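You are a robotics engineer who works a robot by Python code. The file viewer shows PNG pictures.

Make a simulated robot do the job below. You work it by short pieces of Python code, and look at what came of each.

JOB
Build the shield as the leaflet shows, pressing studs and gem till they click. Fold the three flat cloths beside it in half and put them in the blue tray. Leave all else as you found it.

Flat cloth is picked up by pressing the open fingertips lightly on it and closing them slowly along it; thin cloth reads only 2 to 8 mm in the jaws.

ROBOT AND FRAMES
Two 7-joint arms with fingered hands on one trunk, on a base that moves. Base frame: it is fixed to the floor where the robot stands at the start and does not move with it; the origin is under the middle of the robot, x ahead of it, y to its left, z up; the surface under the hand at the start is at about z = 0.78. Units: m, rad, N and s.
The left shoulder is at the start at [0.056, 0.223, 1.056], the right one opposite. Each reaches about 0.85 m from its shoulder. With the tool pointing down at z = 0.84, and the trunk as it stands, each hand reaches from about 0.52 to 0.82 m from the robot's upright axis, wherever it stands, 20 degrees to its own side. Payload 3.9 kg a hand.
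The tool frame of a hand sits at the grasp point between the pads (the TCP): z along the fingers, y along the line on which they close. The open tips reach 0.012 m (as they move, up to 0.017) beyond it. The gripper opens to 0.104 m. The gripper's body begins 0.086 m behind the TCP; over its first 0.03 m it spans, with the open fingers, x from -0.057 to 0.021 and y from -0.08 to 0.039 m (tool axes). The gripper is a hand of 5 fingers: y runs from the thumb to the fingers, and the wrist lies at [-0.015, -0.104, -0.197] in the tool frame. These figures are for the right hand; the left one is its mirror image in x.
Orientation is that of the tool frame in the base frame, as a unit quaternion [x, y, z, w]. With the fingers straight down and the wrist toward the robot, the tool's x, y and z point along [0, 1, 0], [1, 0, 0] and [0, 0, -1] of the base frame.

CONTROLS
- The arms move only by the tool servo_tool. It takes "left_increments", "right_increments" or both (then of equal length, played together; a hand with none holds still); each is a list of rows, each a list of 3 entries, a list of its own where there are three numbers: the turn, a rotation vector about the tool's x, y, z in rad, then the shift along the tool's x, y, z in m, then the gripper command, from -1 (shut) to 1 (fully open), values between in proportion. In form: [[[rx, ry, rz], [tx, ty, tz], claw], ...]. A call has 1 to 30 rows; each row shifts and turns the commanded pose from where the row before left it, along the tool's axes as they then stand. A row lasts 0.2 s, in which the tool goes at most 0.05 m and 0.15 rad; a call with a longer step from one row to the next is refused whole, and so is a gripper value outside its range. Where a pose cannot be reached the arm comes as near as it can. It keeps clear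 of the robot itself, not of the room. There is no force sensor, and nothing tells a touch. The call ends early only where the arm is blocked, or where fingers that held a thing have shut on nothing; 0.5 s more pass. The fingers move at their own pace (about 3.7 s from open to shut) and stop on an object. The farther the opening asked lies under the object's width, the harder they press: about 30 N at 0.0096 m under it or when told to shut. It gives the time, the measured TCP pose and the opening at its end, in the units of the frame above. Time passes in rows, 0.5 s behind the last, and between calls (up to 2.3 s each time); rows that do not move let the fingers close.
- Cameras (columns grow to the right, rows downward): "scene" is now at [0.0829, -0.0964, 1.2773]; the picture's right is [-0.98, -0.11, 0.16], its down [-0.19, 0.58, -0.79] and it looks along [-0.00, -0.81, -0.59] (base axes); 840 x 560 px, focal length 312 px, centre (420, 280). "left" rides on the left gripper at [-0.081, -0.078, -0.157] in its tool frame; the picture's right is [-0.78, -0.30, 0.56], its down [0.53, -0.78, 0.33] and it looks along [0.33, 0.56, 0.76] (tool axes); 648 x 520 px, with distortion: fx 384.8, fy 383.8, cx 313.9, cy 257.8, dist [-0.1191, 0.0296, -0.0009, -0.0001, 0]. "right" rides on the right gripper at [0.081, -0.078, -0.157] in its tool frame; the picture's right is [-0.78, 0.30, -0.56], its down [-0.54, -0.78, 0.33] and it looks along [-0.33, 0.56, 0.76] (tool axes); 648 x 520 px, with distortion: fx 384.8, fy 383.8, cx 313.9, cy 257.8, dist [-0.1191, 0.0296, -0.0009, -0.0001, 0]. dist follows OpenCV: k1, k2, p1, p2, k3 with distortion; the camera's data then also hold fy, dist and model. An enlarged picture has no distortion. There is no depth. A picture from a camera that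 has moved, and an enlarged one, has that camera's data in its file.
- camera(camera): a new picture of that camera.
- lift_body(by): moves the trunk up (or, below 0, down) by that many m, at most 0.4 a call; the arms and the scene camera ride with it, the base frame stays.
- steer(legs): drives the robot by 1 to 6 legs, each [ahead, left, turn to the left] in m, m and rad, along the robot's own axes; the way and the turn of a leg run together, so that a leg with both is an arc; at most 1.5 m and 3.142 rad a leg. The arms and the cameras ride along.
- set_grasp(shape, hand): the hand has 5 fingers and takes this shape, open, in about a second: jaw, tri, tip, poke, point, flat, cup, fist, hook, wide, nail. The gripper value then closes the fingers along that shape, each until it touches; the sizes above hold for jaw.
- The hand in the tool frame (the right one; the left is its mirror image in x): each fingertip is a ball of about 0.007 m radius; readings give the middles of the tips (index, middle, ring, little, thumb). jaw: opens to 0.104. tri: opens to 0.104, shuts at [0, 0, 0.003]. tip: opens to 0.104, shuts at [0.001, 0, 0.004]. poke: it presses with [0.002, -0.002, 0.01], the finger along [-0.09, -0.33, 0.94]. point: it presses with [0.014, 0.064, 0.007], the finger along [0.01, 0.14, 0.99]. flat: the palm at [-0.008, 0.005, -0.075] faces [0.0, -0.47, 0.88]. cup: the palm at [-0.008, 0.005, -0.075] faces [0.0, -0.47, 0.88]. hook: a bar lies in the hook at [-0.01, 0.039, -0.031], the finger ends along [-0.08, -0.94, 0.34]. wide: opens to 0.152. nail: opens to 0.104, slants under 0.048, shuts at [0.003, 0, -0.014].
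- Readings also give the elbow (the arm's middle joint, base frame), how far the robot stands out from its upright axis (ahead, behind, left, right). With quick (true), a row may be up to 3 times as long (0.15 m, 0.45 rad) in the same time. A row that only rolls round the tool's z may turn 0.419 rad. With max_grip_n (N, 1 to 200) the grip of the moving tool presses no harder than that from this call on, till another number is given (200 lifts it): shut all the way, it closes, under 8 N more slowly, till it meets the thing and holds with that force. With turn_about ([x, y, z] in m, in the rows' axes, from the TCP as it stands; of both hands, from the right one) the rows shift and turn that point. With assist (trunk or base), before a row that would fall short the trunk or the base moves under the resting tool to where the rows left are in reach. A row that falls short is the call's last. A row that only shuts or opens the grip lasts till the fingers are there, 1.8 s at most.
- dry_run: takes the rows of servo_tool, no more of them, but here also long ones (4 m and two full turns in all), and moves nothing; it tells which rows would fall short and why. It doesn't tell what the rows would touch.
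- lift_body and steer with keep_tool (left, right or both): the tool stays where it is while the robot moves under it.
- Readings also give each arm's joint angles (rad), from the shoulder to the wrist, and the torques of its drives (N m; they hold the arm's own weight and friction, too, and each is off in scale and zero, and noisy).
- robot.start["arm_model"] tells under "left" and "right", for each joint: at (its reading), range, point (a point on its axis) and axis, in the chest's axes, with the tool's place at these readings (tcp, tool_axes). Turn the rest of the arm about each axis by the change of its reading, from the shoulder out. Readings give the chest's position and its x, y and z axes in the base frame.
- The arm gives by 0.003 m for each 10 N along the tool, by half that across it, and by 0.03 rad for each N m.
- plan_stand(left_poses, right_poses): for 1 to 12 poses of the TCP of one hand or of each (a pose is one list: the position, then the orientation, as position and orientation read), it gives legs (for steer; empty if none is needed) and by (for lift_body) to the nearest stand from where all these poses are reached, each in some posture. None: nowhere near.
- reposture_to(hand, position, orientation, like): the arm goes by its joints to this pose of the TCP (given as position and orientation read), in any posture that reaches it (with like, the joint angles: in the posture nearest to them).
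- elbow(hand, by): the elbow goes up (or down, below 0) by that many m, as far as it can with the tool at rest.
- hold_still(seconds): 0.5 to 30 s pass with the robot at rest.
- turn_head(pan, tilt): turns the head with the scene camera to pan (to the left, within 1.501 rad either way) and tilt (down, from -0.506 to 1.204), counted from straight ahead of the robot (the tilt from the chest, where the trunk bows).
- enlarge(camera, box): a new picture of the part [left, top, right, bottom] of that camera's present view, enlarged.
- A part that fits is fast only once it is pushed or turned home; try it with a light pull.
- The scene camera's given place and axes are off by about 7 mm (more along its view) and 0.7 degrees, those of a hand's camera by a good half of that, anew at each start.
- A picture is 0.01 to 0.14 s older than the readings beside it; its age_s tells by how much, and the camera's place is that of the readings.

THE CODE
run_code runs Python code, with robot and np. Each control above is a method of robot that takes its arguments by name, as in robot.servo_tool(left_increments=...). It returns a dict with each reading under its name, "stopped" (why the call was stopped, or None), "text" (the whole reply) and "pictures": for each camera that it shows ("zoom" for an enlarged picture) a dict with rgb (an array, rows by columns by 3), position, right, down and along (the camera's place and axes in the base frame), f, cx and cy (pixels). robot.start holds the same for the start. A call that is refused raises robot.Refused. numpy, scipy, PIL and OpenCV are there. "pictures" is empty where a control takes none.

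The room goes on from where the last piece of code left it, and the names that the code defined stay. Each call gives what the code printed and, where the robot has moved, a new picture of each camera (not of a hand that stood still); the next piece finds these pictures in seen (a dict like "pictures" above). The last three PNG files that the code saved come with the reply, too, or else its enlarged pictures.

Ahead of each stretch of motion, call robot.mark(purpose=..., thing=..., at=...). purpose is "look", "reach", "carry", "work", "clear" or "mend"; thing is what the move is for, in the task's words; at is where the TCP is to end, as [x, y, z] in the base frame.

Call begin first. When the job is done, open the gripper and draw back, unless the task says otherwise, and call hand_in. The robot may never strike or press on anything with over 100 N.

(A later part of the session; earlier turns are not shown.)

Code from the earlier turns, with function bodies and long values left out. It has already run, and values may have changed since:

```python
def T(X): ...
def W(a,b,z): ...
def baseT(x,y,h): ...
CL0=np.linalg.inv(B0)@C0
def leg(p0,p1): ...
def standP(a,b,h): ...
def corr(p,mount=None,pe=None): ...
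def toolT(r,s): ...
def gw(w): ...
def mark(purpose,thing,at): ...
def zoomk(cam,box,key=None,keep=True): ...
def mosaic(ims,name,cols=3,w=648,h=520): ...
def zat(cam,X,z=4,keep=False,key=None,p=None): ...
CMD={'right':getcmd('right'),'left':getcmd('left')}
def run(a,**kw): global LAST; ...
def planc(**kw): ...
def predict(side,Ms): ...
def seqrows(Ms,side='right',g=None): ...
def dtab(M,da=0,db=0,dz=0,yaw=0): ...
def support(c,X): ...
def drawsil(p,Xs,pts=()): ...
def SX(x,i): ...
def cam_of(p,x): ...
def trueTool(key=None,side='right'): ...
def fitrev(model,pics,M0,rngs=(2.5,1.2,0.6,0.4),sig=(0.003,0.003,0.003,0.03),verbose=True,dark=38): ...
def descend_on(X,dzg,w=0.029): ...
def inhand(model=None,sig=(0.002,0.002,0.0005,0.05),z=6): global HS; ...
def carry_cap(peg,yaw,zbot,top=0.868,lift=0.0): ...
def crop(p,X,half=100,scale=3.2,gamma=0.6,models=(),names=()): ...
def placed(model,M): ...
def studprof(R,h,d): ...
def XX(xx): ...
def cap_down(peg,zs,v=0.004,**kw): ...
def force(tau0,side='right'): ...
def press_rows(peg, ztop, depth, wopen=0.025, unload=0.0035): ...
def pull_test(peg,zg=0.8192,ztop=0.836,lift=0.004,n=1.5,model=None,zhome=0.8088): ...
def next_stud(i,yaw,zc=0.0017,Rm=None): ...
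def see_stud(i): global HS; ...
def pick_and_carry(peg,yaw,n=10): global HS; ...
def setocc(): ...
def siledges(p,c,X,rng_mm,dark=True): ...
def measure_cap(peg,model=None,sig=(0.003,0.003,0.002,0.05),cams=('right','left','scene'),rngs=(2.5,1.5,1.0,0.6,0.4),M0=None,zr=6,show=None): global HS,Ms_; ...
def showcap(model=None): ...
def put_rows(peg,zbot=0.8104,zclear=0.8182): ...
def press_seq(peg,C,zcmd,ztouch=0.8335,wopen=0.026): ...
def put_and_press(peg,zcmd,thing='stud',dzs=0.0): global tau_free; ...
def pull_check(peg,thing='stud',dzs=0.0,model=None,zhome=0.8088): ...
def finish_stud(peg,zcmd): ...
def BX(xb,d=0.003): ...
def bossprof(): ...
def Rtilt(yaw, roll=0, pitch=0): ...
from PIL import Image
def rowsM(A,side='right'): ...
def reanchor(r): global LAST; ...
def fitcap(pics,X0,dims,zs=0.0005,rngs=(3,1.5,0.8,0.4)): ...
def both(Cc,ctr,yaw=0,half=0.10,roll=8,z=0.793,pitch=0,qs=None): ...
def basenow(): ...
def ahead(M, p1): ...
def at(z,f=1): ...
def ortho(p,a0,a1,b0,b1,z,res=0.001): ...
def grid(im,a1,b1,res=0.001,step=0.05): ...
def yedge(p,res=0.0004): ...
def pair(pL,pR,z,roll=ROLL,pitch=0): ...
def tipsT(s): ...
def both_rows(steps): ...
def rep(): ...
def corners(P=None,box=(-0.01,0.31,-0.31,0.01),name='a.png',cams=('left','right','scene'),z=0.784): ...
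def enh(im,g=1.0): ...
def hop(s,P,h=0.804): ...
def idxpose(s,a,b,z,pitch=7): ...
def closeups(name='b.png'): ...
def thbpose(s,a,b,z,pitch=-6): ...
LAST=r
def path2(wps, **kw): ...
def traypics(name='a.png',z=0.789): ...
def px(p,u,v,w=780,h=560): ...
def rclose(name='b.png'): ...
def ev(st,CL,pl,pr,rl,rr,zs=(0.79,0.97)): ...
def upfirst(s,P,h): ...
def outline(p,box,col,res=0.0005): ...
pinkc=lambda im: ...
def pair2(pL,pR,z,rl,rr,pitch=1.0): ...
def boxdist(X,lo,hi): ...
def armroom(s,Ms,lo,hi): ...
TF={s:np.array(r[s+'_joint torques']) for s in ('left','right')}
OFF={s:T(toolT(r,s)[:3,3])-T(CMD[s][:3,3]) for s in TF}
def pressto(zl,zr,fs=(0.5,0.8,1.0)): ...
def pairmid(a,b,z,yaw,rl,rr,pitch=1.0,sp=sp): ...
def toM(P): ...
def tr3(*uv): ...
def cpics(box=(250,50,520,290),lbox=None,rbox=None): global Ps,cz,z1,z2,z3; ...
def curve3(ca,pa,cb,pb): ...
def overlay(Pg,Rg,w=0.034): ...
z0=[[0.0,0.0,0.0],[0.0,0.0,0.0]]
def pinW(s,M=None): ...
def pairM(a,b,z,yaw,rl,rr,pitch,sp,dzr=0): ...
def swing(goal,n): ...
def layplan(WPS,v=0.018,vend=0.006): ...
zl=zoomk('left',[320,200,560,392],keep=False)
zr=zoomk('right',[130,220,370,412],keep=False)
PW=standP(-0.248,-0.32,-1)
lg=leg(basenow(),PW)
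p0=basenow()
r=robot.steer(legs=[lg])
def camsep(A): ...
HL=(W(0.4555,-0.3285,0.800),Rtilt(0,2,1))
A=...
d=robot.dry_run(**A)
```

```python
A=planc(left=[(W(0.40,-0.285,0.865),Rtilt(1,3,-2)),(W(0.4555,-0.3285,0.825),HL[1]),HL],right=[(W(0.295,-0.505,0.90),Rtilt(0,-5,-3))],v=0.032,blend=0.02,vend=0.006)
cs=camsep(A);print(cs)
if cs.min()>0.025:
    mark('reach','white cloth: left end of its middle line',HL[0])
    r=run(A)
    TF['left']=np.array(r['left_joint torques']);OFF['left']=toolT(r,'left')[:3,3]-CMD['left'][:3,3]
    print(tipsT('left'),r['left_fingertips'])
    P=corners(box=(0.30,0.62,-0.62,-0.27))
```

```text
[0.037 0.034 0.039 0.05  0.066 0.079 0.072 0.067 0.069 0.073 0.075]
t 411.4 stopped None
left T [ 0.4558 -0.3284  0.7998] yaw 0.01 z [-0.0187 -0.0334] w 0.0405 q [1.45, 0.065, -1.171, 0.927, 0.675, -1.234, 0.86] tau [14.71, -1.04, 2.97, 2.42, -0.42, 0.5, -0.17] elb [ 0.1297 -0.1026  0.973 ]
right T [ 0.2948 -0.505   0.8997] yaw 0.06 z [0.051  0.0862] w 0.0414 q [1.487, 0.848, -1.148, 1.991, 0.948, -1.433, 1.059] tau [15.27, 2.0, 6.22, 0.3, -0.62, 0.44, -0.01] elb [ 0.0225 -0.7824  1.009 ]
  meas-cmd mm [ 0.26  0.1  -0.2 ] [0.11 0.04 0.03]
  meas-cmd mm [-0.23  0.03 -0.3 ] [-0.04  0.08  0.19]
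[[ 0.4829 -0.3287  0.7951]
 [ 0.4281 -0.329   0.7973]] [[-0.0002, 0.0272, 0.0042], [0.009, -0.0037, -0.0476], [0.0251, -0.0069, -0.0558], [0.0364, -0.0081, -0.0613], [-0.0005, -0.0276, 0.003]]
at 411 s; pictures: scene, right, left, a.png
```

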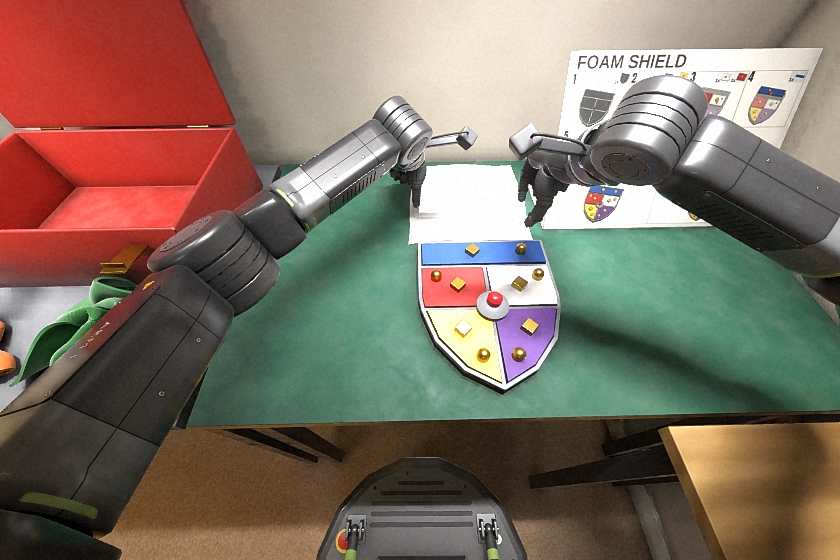

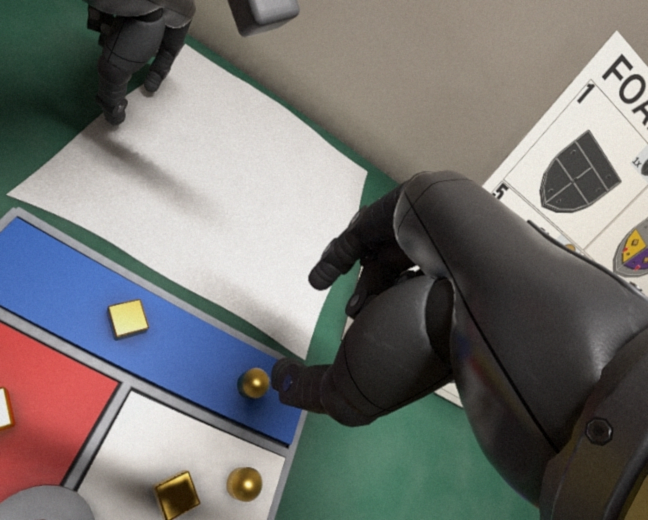

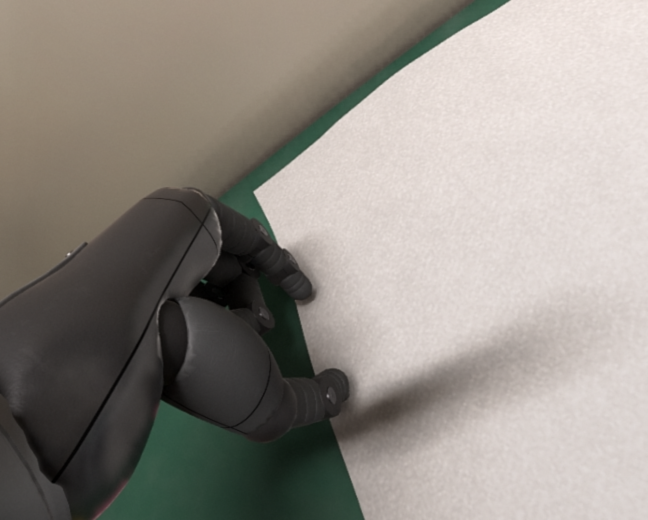

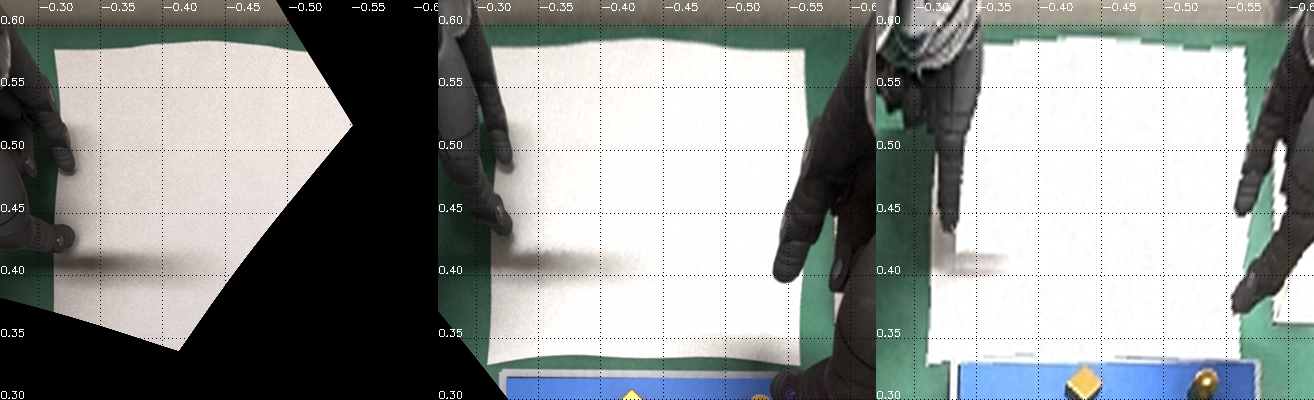

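```python
def press1(s,z,db=0,da=0,fs=(0.5,0.8,1.0)):
    dz=z-CMD[s][2,3]
    r=run(seqrows([dtab(CMD[s],da,db,dz*f) for f in fs],s))
    print(s,'F',force(TF[s],s).round(1),'deflection %.1f'%(1e3*(toolT(r,s)[2,3]-CMD[s][2,3]-OFF[s][2])),'dtau',(np.array(r[s+'_joint torques'])-TF[s]).round(2),r[s+'_fingertips'][0],r[s+'_fingertips'][4],tipsT(s).round(4).tolist())
mark('reach','white cloth: left end of its middle line',W(0.4555,-0.3305,0.787))
press1('left',0.7868,db=-0.002)
```

```text
t 412.2 stopped None
left T [ 0.4565 -0.3302  0.7926] yaw 0.02 z [-0.0082 -0.0359] w 0.0405 q [1.436, 0.058, -1.175, 0.915, 0.658, -1.211, 0.866] tau [9.62, -1.73, 1.1, 1.32, 0.17, 0.12, -0.17] elb [ 0.1281 -0.1042  0.969 ]
  meas-cmd mm [0.99 0.34 5.8 ] [-0.23 -0.48  0.04]
left F [ 0.1 -2.  -8.2] deflection 6.0 dtau [-5.09 -0.69 -1.87 -1.1   0.59 -0.38  0.  ] [-0.0002, 0.0272, 0.0042] [-0.0005, -0.0276, 0.003] [[0.4837, -0.3305, 0.7882], [0.4289, -0.3308, 0.7898]]
at 412 s; pictures: scene, left
```

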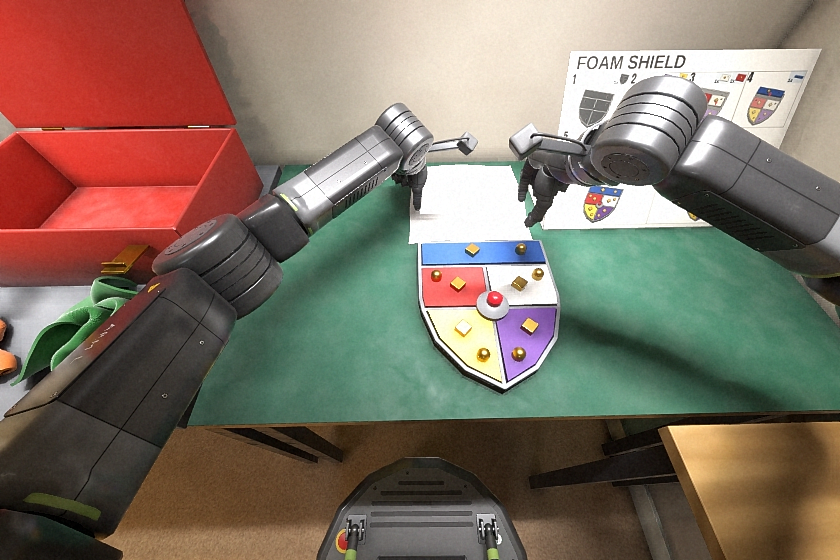

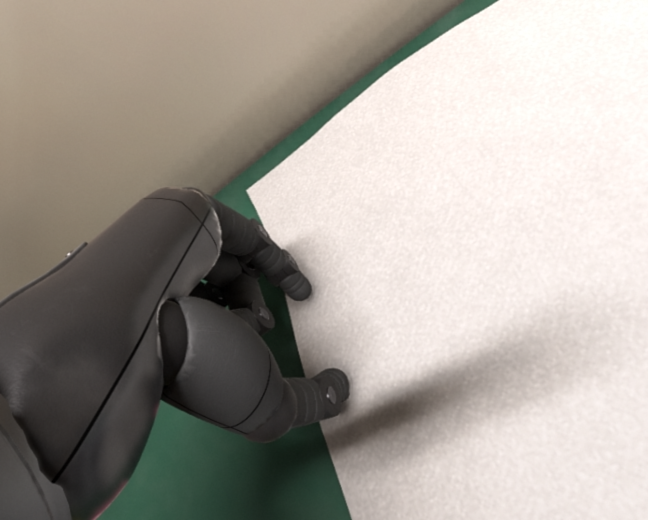

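```python
A=seqrows([dtab(CMD['left'],0,0,0.0014)],'left');A['left_increments'].append(z0+[-1.0])
r=run(A,max_grip_n=7.5)
s='left';print('F',force(TF[s],s).round(1),r[s+'_fingertips'][0],r[s+'_fingertips'][4],np.linalg.norm(np.diff(tipsT(s),axis=0)))
a=zat('left',W(*tipsT('left').mean(0)),3);b=zat('right',W(*tipsT('left').mean(0)),4);mosaic([a['rgb'],b['rgb']],'a.png',2)
```

```text
t 414.5 stopped None
left T [ 0.4577 -0.3309  0.7917] yaw 0.02 z [-0.0082 -0.0359] w 0.0207 q [1.436, 0.056, -1.175, 0.913, 0.656, -1.21, 0.866] tau [10.67, -0.99, 1.64, 2.24, 0.3, -0.17, -0.25] elb [ 0.1285 -0.1051  0.969 ]
  meas-cmd mm [ 2.21 -0.39  3.5 ] [-0.23 -0.48  0.04]
F [-3.2  1.6 -4.6] [-0.0003, 0.0182, 0.0028] [-0.0011, -0.0046, 0.0006] 0.02291986038351894
at 415 s; pictures: scene, left, a.png
```

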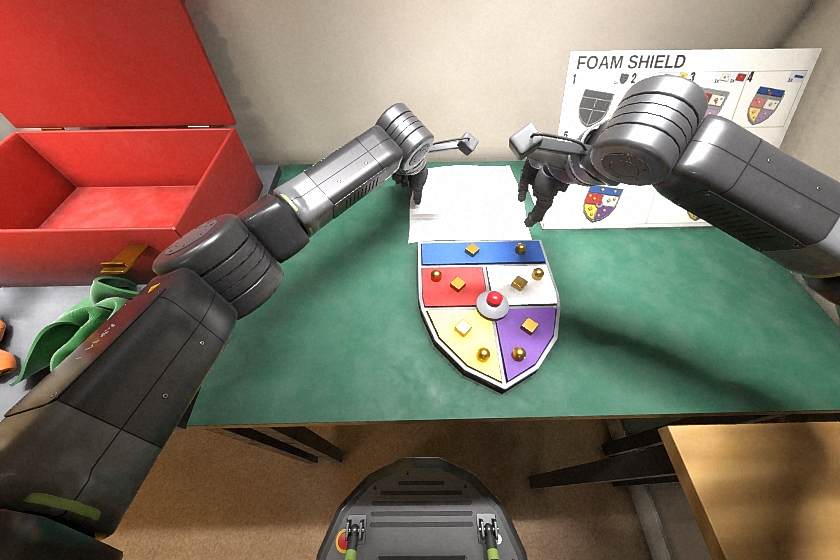

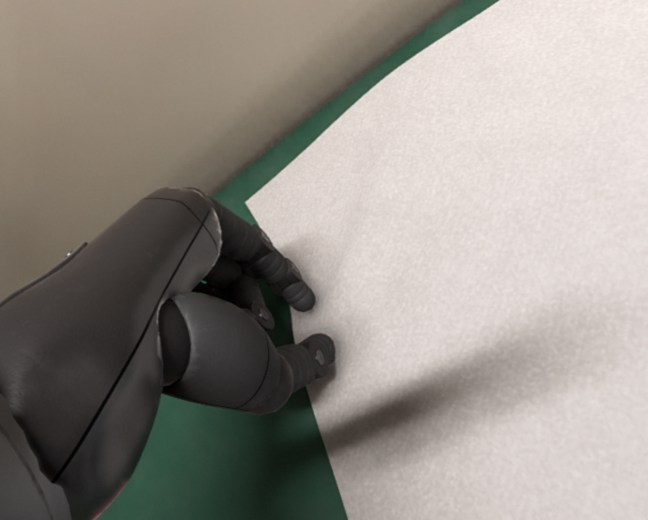

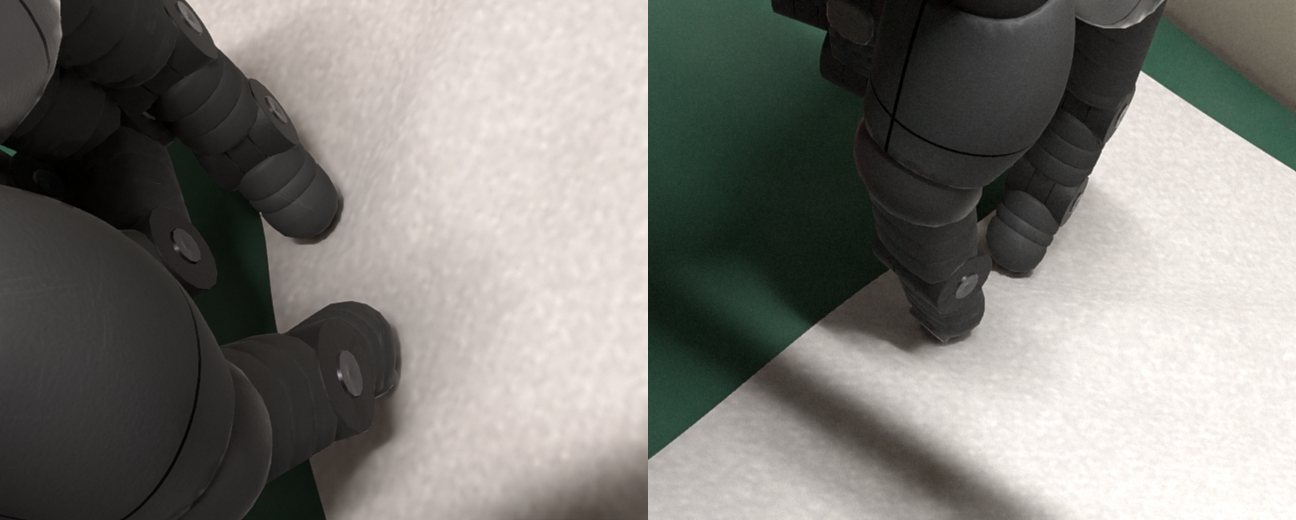

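```python
mark('mend','white cloth: pinch again, the thumb slid over it',W(0.4535,-0.3305,0.798))
M1=toM((W(0.4555,-0.3305,0.7975),Rtilt(0,2,0.3)));M2=toM((W(0.4535,-0.3305,0.798),Rtilt(0,2,0.0)))
A=seqrows([dtab(CMD['left'],0,0,0.005),M1,M2,M2],'left')
for row,g in zip(A['left_increments'],(-1.0,gw(0.040),gw(0.040),gw(0.040))): row[2]=g
A['left_increments'][-1]=z0+[gw(0.040)]
r=run(A)
TF['left']=np.array(r['left_joint torques']);OFF['left']=toolT(r,'left')[:3,3]-CMD['left'][:3,3]
print(tipsT('left'),r['left_fingertips'])
P=corners(box=(0.30,0.62,-0.62,-0.27),cams=('left','right'))
```

```text
t 416.1 stopped None
left T [ 0.4541 -0.3303  0.7974] yaw -0.13 z [-0.0043 -0.0337] w 0.0411 q [1.452, 0.077, -1.208, 0.955, 0.679, -1.22, 0.895] tau [14.39, -1.35, 3.12, 2.52, -0.38, 0.52, -0.16] elb [ 0.1293 -0.0985  0.973 ]
  meas-cmd mm [ 0.59  0.24 -0.6 ] [ 0.14  0.21 -0.14]
[[ 0.4811 -0.331   0.7932]
 [ 0.4253 -0.3305  0.7946]] [[-0.0005, 0.027, 0.0041], [0.0085, -0.0043, -0.0481], [0.0247, -0.0075, -0.0547], [0.0371, -0.0073, -0.0622], [-0.0002, -0.0288, 0.0029]]
at 416 s; pictures: scene, left, a.png
```

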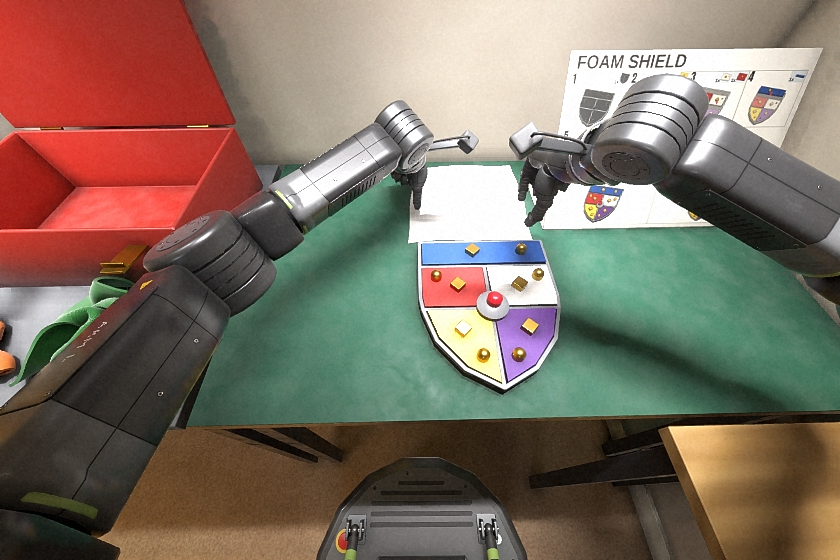

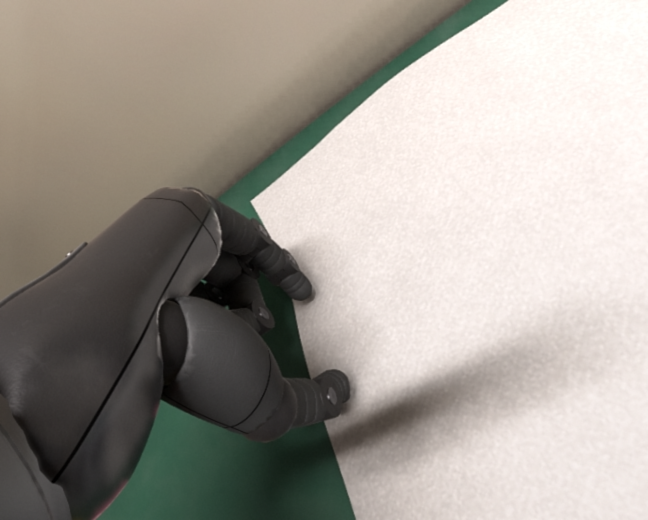

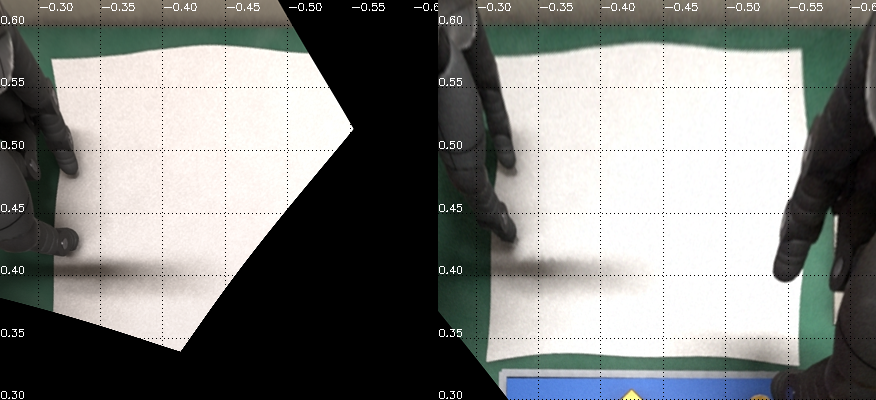

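```python
press1('left',0.7880,da=-0.001,fs=(0.6,0.9,1.0))
a=zat('left',W(*tipsT('left').mean(0)),3);b=zat('right',W(*tipsT('left').mean(0)),5);mosaic([a['rgb'],b['rgb']],'a.png',2)
```

```text
t 417.0 stopped None
left T [ 0.4533 -0.3307  0.7925] yaw -0.13 z [ 0.0013 -0.0328] w 0.0408 q [1.442, 0.077, -1.208, 0.951, 0.67, -1.208, 0.897] tau [10.27, -1.43, 1.69, 1.2, -0.12, 0.25, -0.28] elb [ 0.1284 -0.0988  0.97  ]
  meas-cmd mm [ 0.78 -0.16  4.5 ] [ 0.09 -0.11 -0.13]
left F [ 1.6 -1.9 -7.2] deflection 5.1 dtau [-4.12 -0.08 -1.43 -1.32  0.26 -0.27 -0.12] [-0.0005, 0.027, 0.0041] [-0.0002, -0.0288, 0.0029] [[0.4803, -0.3314, 0.7885], [0.4245, -0.3309, 0.7896]]
at 417 s; pictures: scene, left, a.png
```

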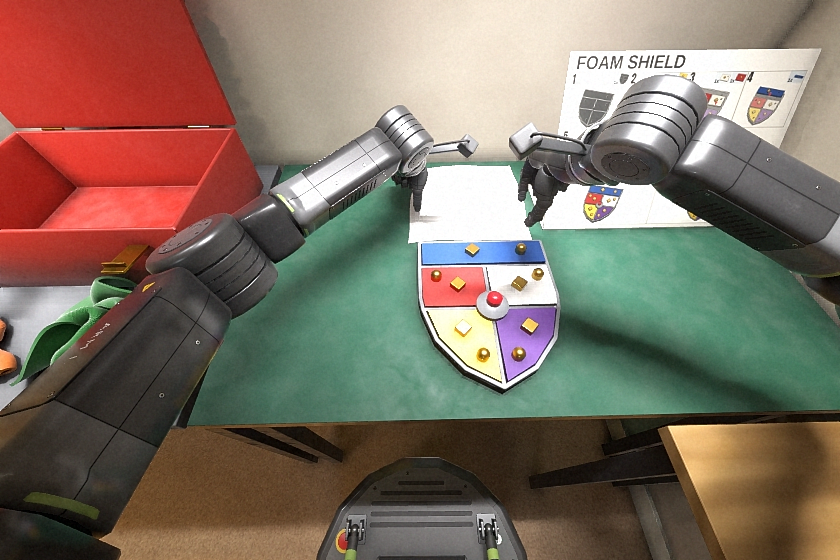

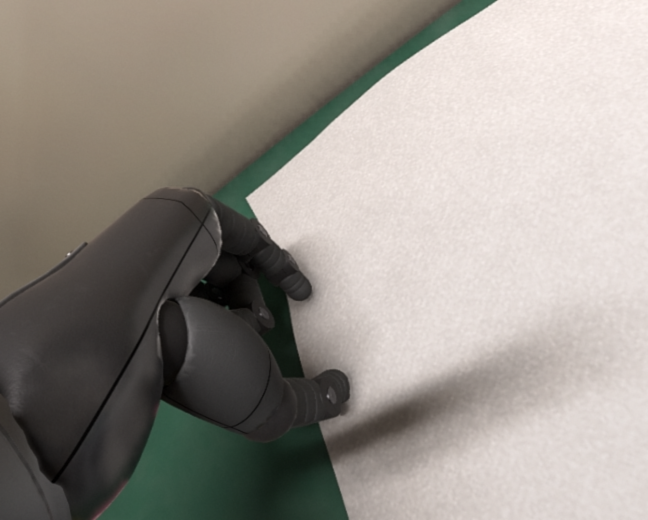

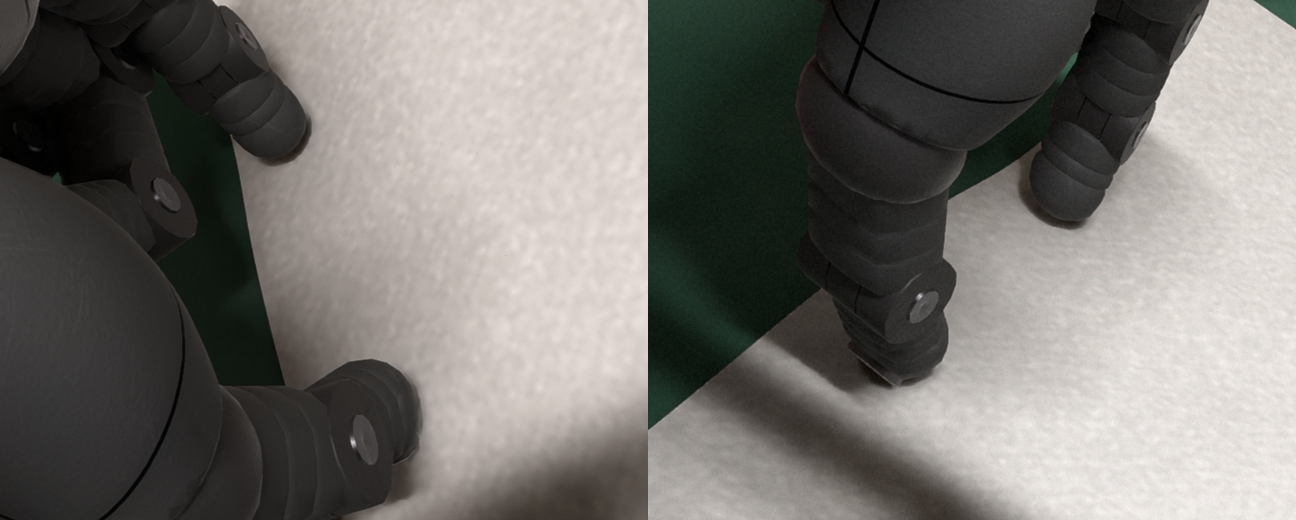

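```python
r=run({'left_increments':[z0+[-1.0]]},max_grip_n=7.5)
s='left';print('F',force(TF[s],s).round(1),r[s+'_fingertips'][0],r[s+'_fingertips'][4],np.linalg.norm(np.diff(tipsT(s),axis=0)),tipsT(s))
a=zat('left',W(*tipsT('left').mean(0)),3);b=zat('right',W(*tipsT('left').mean(0)),4);mosaic([a['rgb'],b['rgb']],'a.png',2)
```

```text
t 418.5 stopped None
left T [ 0.4549 -0.3302  0.7915] yaw -0.13 z [ 0.0057 -0.0335] w 0.0276 q [1.44, 0.079, -1.21, 0.956, 0.663, -1.206, 0.902] tau [10.65, -1.26, 1.3, 2.58, 0.3, -0.18, -0.2] elb [ 0.128  -0.0979  0.969 ]
  meas-cmd mm [2.41 0.31 3.5 ] [-0.03 -0.34 -0.13]
F [-3.6  2.1 -4.1] [-0.001, 0.0163, 0.003] [-0.0003, -0.0137, 0.0012] 0.03006210238822301 [[ 0.4712 -0.3313  0.7886]
 [ 0.4412 -0.3305  0.7902]]
at 419 s; pictures: scene, left, a.png
```

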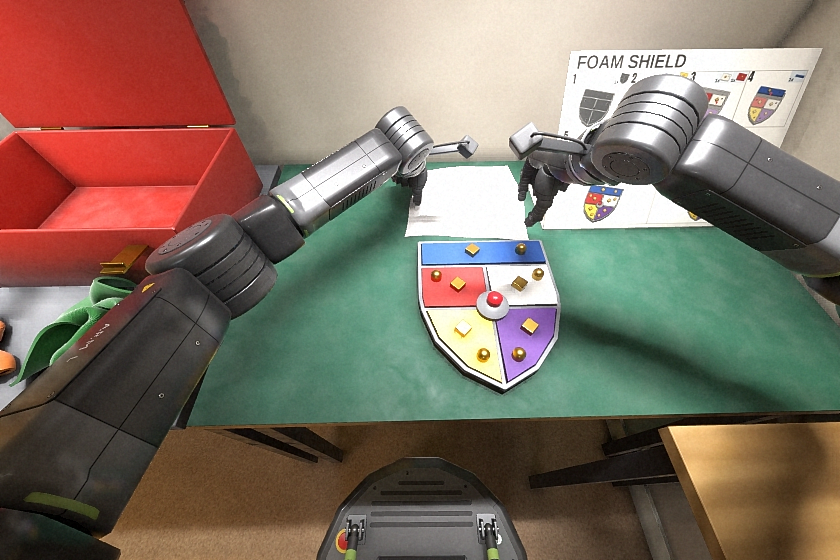

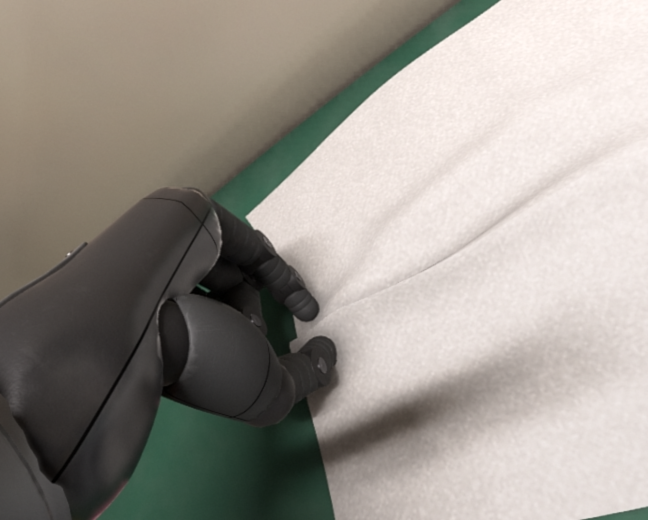

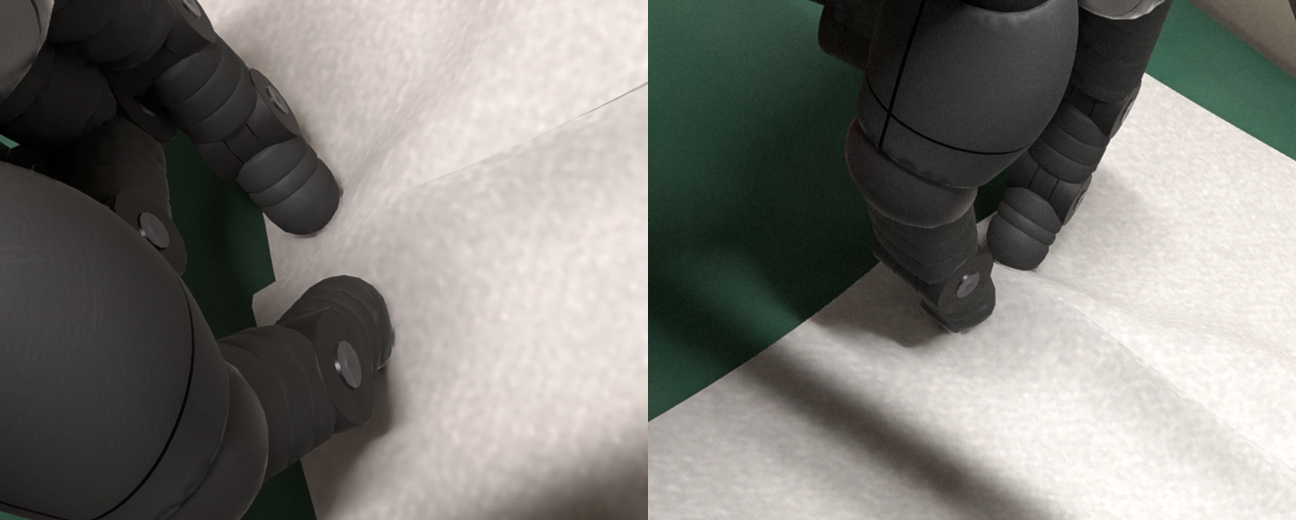

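```python
A=seqrows([dtab(CMD['left'],0,0,d) for d in (0.0002,0.0004,0.0006)],'left',g=-1.0)
r=run(A,max_grip_n=15)
s='left';print('F',force(TF[s],s).round(1),r[s+'_fingertips'][0],r[s+'_fingertips'][4],np.linalg.norm(np.diff(tipsT(s),axis=0)),tipsT(s))
a=zat('left',W(*tipsT('left').mean(0)),3);b=zat('right',W(*tipsT('left').mean(0)),4);mosaic([enh(a['rgb'],1.6),enh(b['rgb'],1.6)],'a.png',2)
```

```text
t 420.0 stopped None
left T [ 0.4532 -0.3299  0.792 ] yaw -0.13 z [ 0.0013 -0.0328] w 0.0111 q [1.44, 0.079, -1.208, 0.955, 0.668, -1.21, 0.899] tau [11.17, -1.74, 1.68, 1.58, 0.01, 0.22, -0.21] elb [ 0.128  -0.0979  0.97  ]
  meas-cmd mm [0.73 0.57 3.4 ] [ 0.09 -0.11 -0.13]
F [ 0.5 -1.4 -5.6] [-0.0016, 0.0088, 0.0021] [-0.001, -0.009, 0.0005] 0.01788183435780568 [[ 0.462  -0.3316  0.79  ]
 [ 0.4442 -0.3309  0.7915]]
at 420 s; pictures: scene, left, a.png
```

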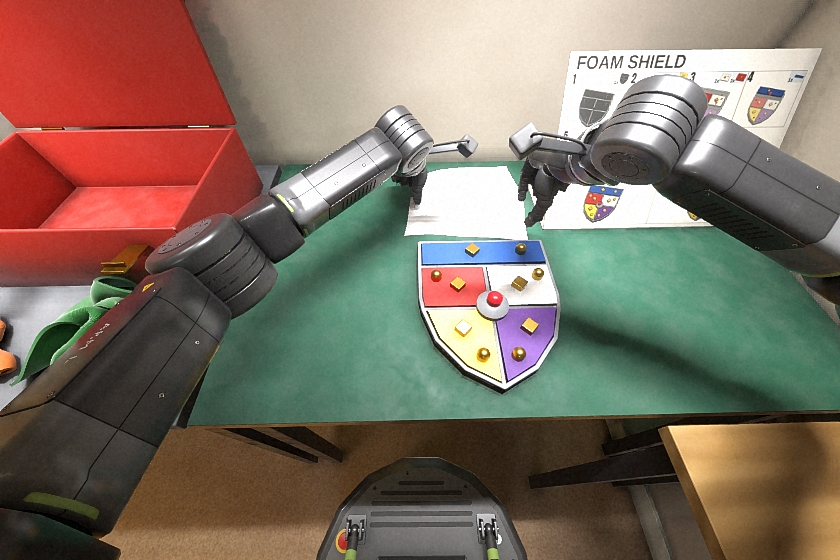

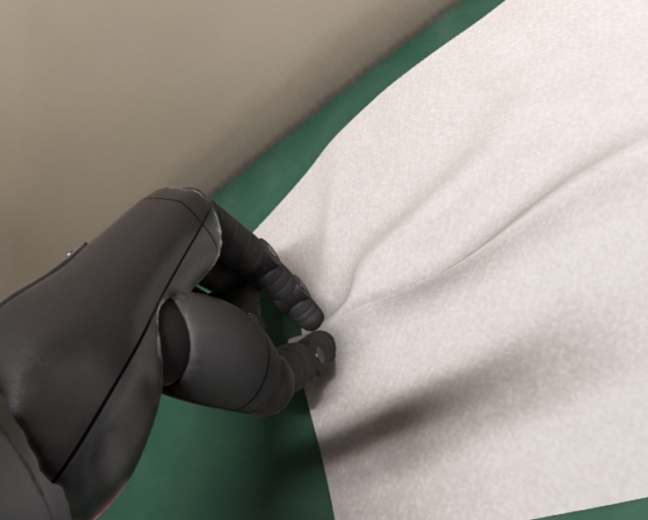

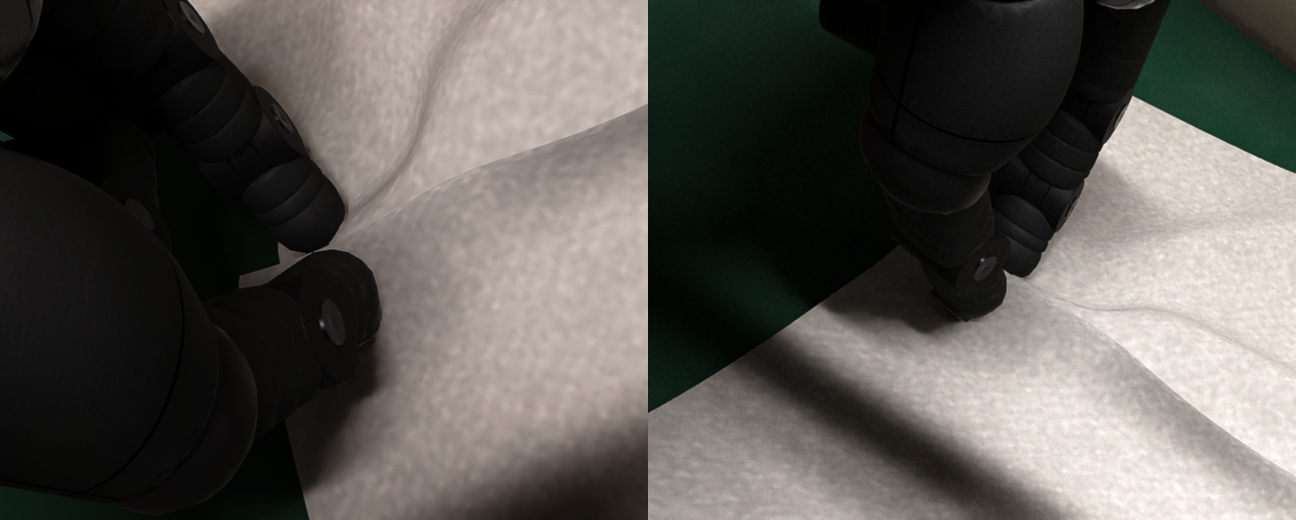

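```python
A=seqrows([dtab(CMD['left'],0,0,d) for d in (0.0004,0.0008,0.0012)],'left',g=-1.0)
r=run(A,max_grip_n=15)
s='left';print('F',force(TF[s],s).round(1),r[s+'_fingertips'][0],r[s+'_fingertips'][4],np.linalg.norm(np.diff(tipsT(s),axis=0)),tipsT(s))
a=zat('left',W(*tipsT('left').mean(0)),4);b=zat('right',W(*tipsT('left').mean(0)),6);mosaic([enh(a['rgb'],0.9),enh(b['rgb'],0.9)],'a.png',2)
```

```text
t 420.9 stopped None
left T [ 0.4534 -0.3303  0.7929] yaw -0.13 z [ 0.0013 -0.0328] w 0.0078 q [1.442, 0.077, -1.208, 0.955, 0.668, -1.211, 0.899] tau [11.14, -1.49, 1.99, 2.08, 0.02, 0.34, -0.19] elb [ 0.1284 -0.0988  0.97  ]
  meas-cmd mm [0.86 0.19 3.1 ] [ 0.09 -0.11 -0.13]
F [-0.3 -0.7 -4.9] [-0.0013, 0.0071, 0.0024] [-0.0009, -0.0092, 0.002] 0.01630981299708856 [[ 0.4605 -0.3317  0.7906]
 [ 0.4442 -0.3313  0.7909]]
at 421 s; pictures: scene, a.png
```

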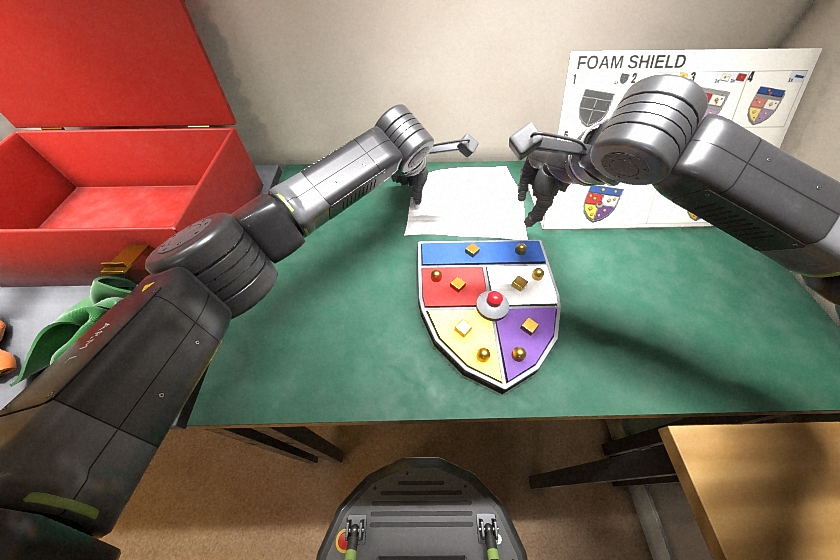

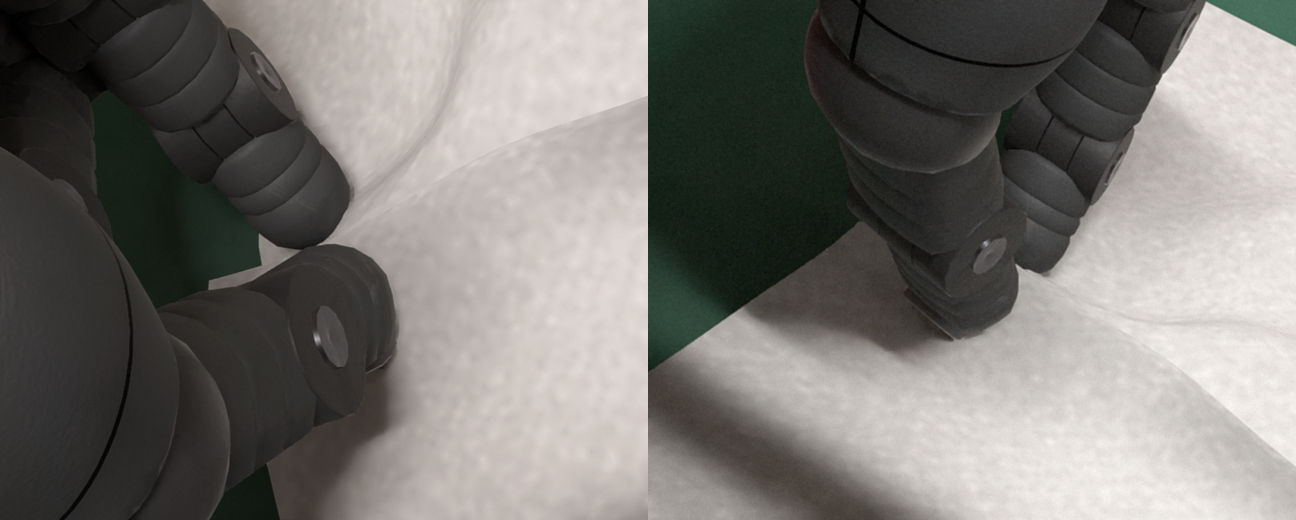

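```python
CLm=CMD['left']
A=planc(left=[(W(0.4525,-0.327,0.803),CLm[:3,:3]),(W(0.450,-0.250,0.806),Rtilt(0,5,0))],right=[(W(0.37,-0.485,0.885),Rtilt(0,-5,-1)),(W(0.45,-0.470,0.84),Rtilt(0,-5,0.3))],v=0.016,blend=0.01,vend=0.005)
cs=camsep(A);print(len(cs),cs)
print([T(M[:3,3]).round(3).tolist() for M in rowsM(A,'left')])
print([T(M[:3,3]).round(3).tolist() for M in rowsM(A,'right')])
d=robot.dry_run(**A);print(d['text'][:30])
```

```text
12 [0.063 0.058 0.06  0.065 0.067 0.067 0.057 0.049 0.044 0.041 0.042 0.043]
[[0.452, -0.328, 0.798], [0.452, -0.324, 0.802], [0.452, -0.317, 0.803], [0.452, -0.309, 0.804], [0.452, -0.301, 0.804], [0.451, -0.293, 0.804], [0.451, -0.285, 0.805], [0.451, -0.277, 0.805], [0.451, -0.269, 0.805], [0.45, -0.261, 0.806], [0.45, -0.253, 0.806], [0.45, -0.25, 0.806]]
[[0.309, -0.501, 0.897], [0.324, -0.497, 0.894], [0.338, -0.493, 0.891], [0.353, -0.49, 0.888], [0.367, -0.486, 0.885], [0.38, -0.483, 0.879], [0.394, -0.481, 0.872], [0.407, -0.478, 0.864], [0.42, -0.476, 0.857], [0.433, -0.473, 0.85], [0.446, -0.471, 0.842], [0.45, -0.47, 0.84]]
every row is in reach
left fin
at 421 s; pictures: scene
```

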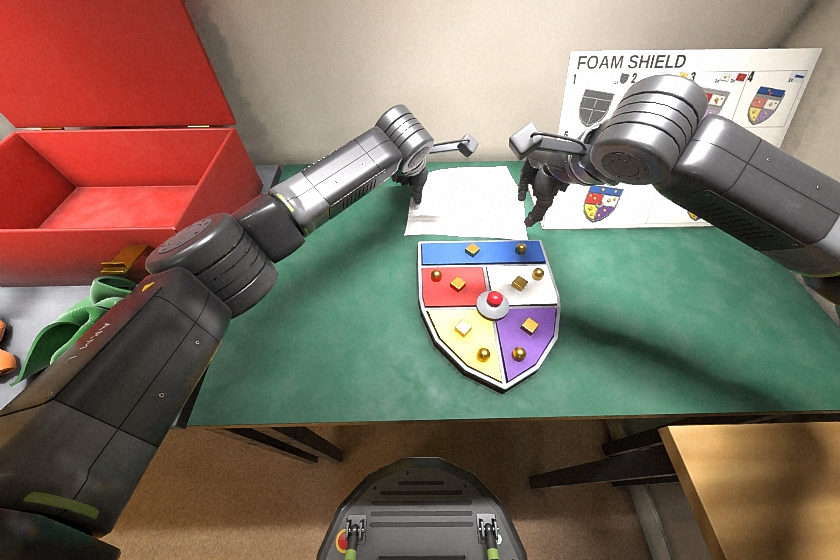

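```python
mark('work','white cloth: draw it clear of the leaflet so that both hands can take it',W(0.450,-0.250,0.806))
r=run(A)
print(np.linalg.norm(np.diff(tipsT('left'),axis=0)))
P=corners(box=(0.30,0.62,-0.58,-0.20),cams=('left','right','scene'))
a=zat('left',W(*tipsT('left').mean(0)),3);b=zat('scene',W(0.45,-0.35,0.79),4);mosaic([enh(a['rgb'],0.9),enh(b['rgb'],1.5)],'b.png',2,760,560)
```

```text
t 422.6 stopped stopped in row 7 (left hand): the held thing left the tool; the commanded pose is now the measured one
left T [ 0.4511 -0.2883  0.804 ] yaw -0.14 z [-0.0039 -0.0609] w 0.0 q [1.424, 0.209, -1.162, 1.098, 0.702, -1.241, 0.874] tau [14.23, -0.67, 3.76, 2.57, -0.37, 0.61, -0.12] elb [ 0.1244 -0.0546  0.965 ]
right T [ 0.3861 -0.4811  0.8756] yaw 0.00 z [0.0107 0.0878] w 0.0414 q [1.513, 0.62, -1.196, 1.567, 0.935, -1.323, 0.901] tau [18.14, 1.92, 6.52, 1.53, -0.59, 0.64, 0.03] elb [ 0.071  -0.7249  1.003 ]
time: 422.6
left_position: [0.59, -0.6923, 0.804]
left_orientation: [0.817, 0.576, -0.026, 0.016]
left_grip_width: 0.0
left_shape: tip
left_fingertips: [[-0.0021, -0.0006, 0.003], [0.0086, -0.0041, -0.0464], [0.0252, -0.0068, -0.0554], [0.0354, -0.0074, -0.0615], [0.0069, 0.0004, 0.0006]]
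left_joint
  meas-cmd mm [ 0.47  0.59 -0.71] [ 0.05  0.11 -0.06]
time: 422.6
left_position: [0.59, -0.6923, 0.804]
left_orientation: [0.817, 0.576, -0.026, 0.016]
left_grip_width: 0.0
left_shape: tip
left_fingertips: [[-0.0021, -0.0006, 0.003], [0.0086, -0.0041, -0.0464], [0.0252, -0.0068, -0.0554], [0.0354, -0.0074, -0.0615], [0.0069, 0.0004, 0.0006]]
left_joint
  meas-cmd mm [ 0.29  0.8  -0.01] [-0.01  0.04  0.02]
0.00936803074290437
at 423 s; pictures: scene, right, left, a.png, b.png
```

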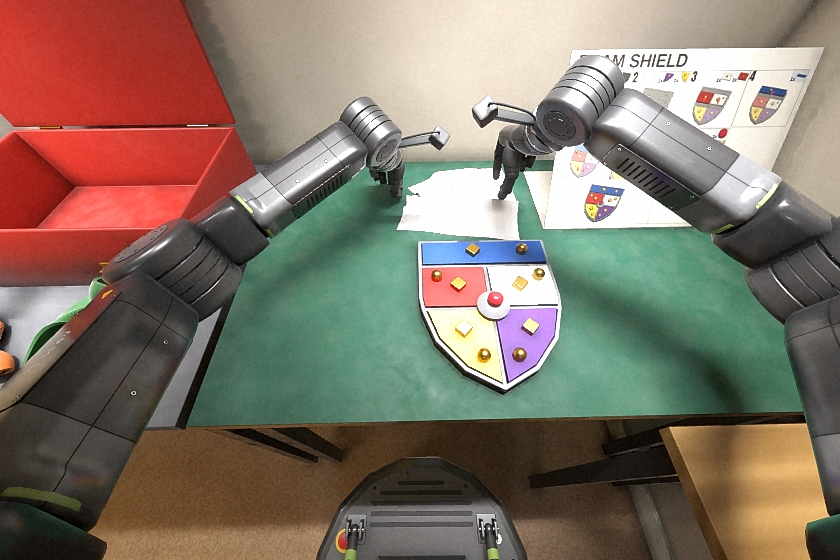

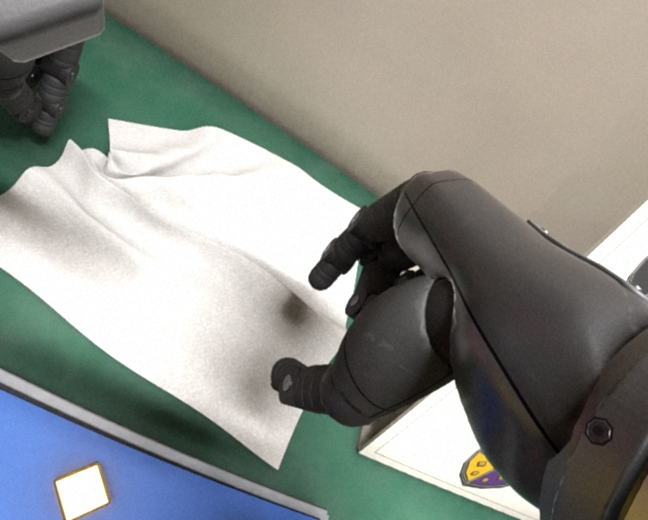

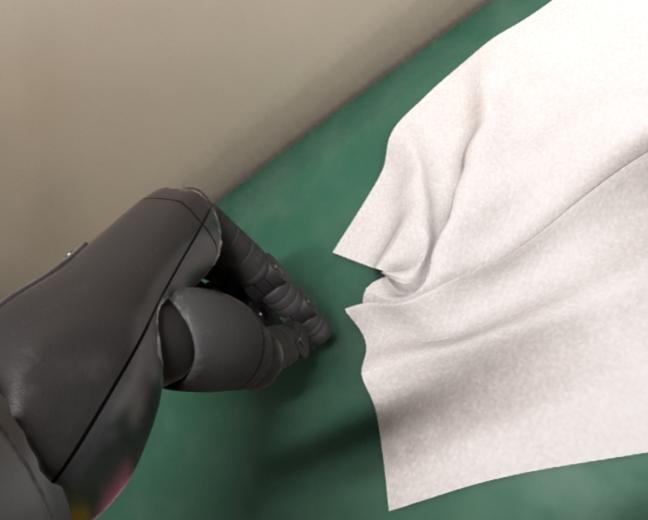

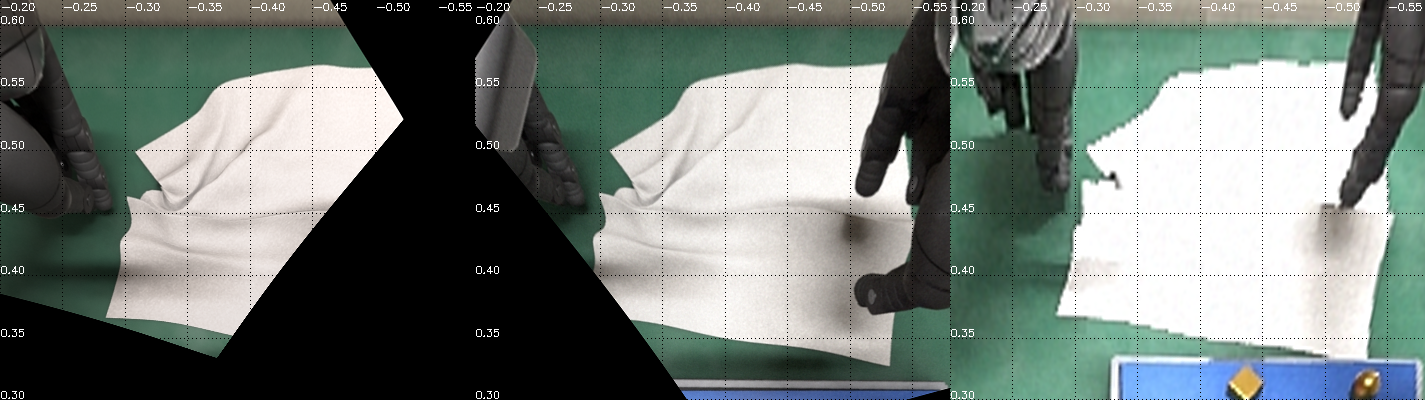

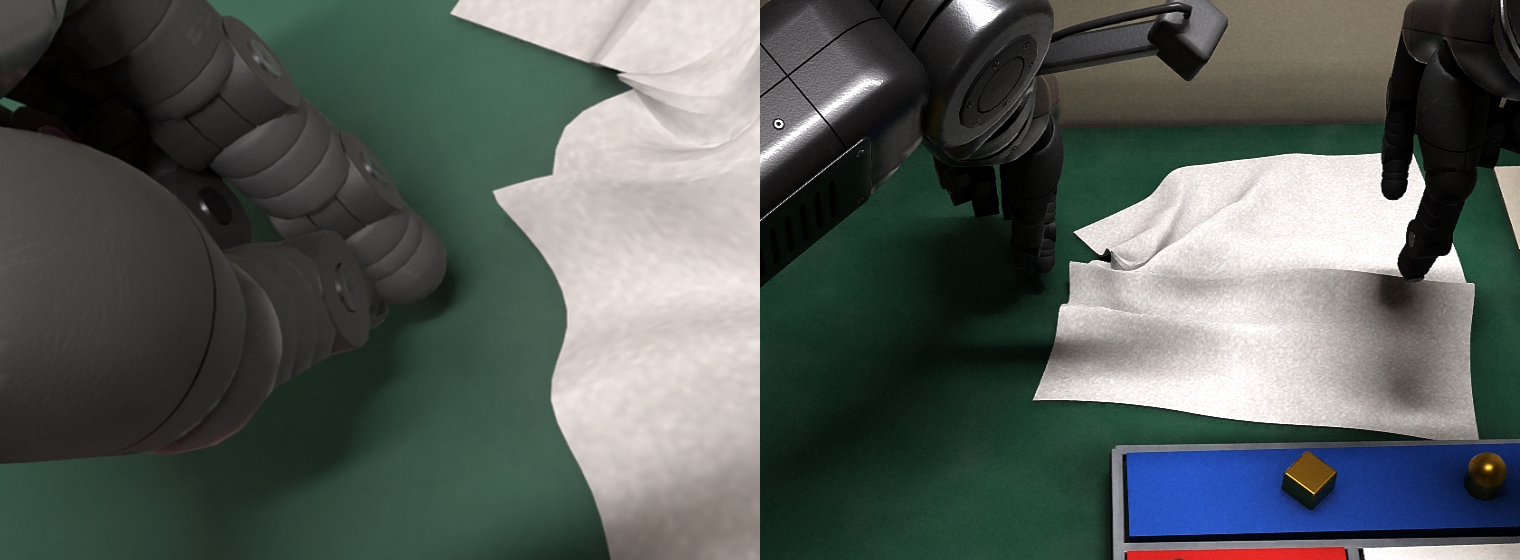

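```python
def stretch(im,lo=150,hi=255):
    g=im.astype(float);return np.clip((g-lo)/(hi-lo)*255,0,255).astype(np.uint8)
z1=zoomk('scene',[385,160,475,220],keep=False);z2=zoomk('left',[320,215,480,343],keep=False);z3=zoomk('right',[10,100,170,228],keep=False)
cz=[corr(z) for z in (z1,z2,z3)]
for z,n in zip((z1,z2,z3),('a.png','b.png','c.png')): Image.fromarray(stretch(z['rgb'],60,255)).save(n)
```

```text
at 423 s; pictures: a.png, b.png, c.png
```

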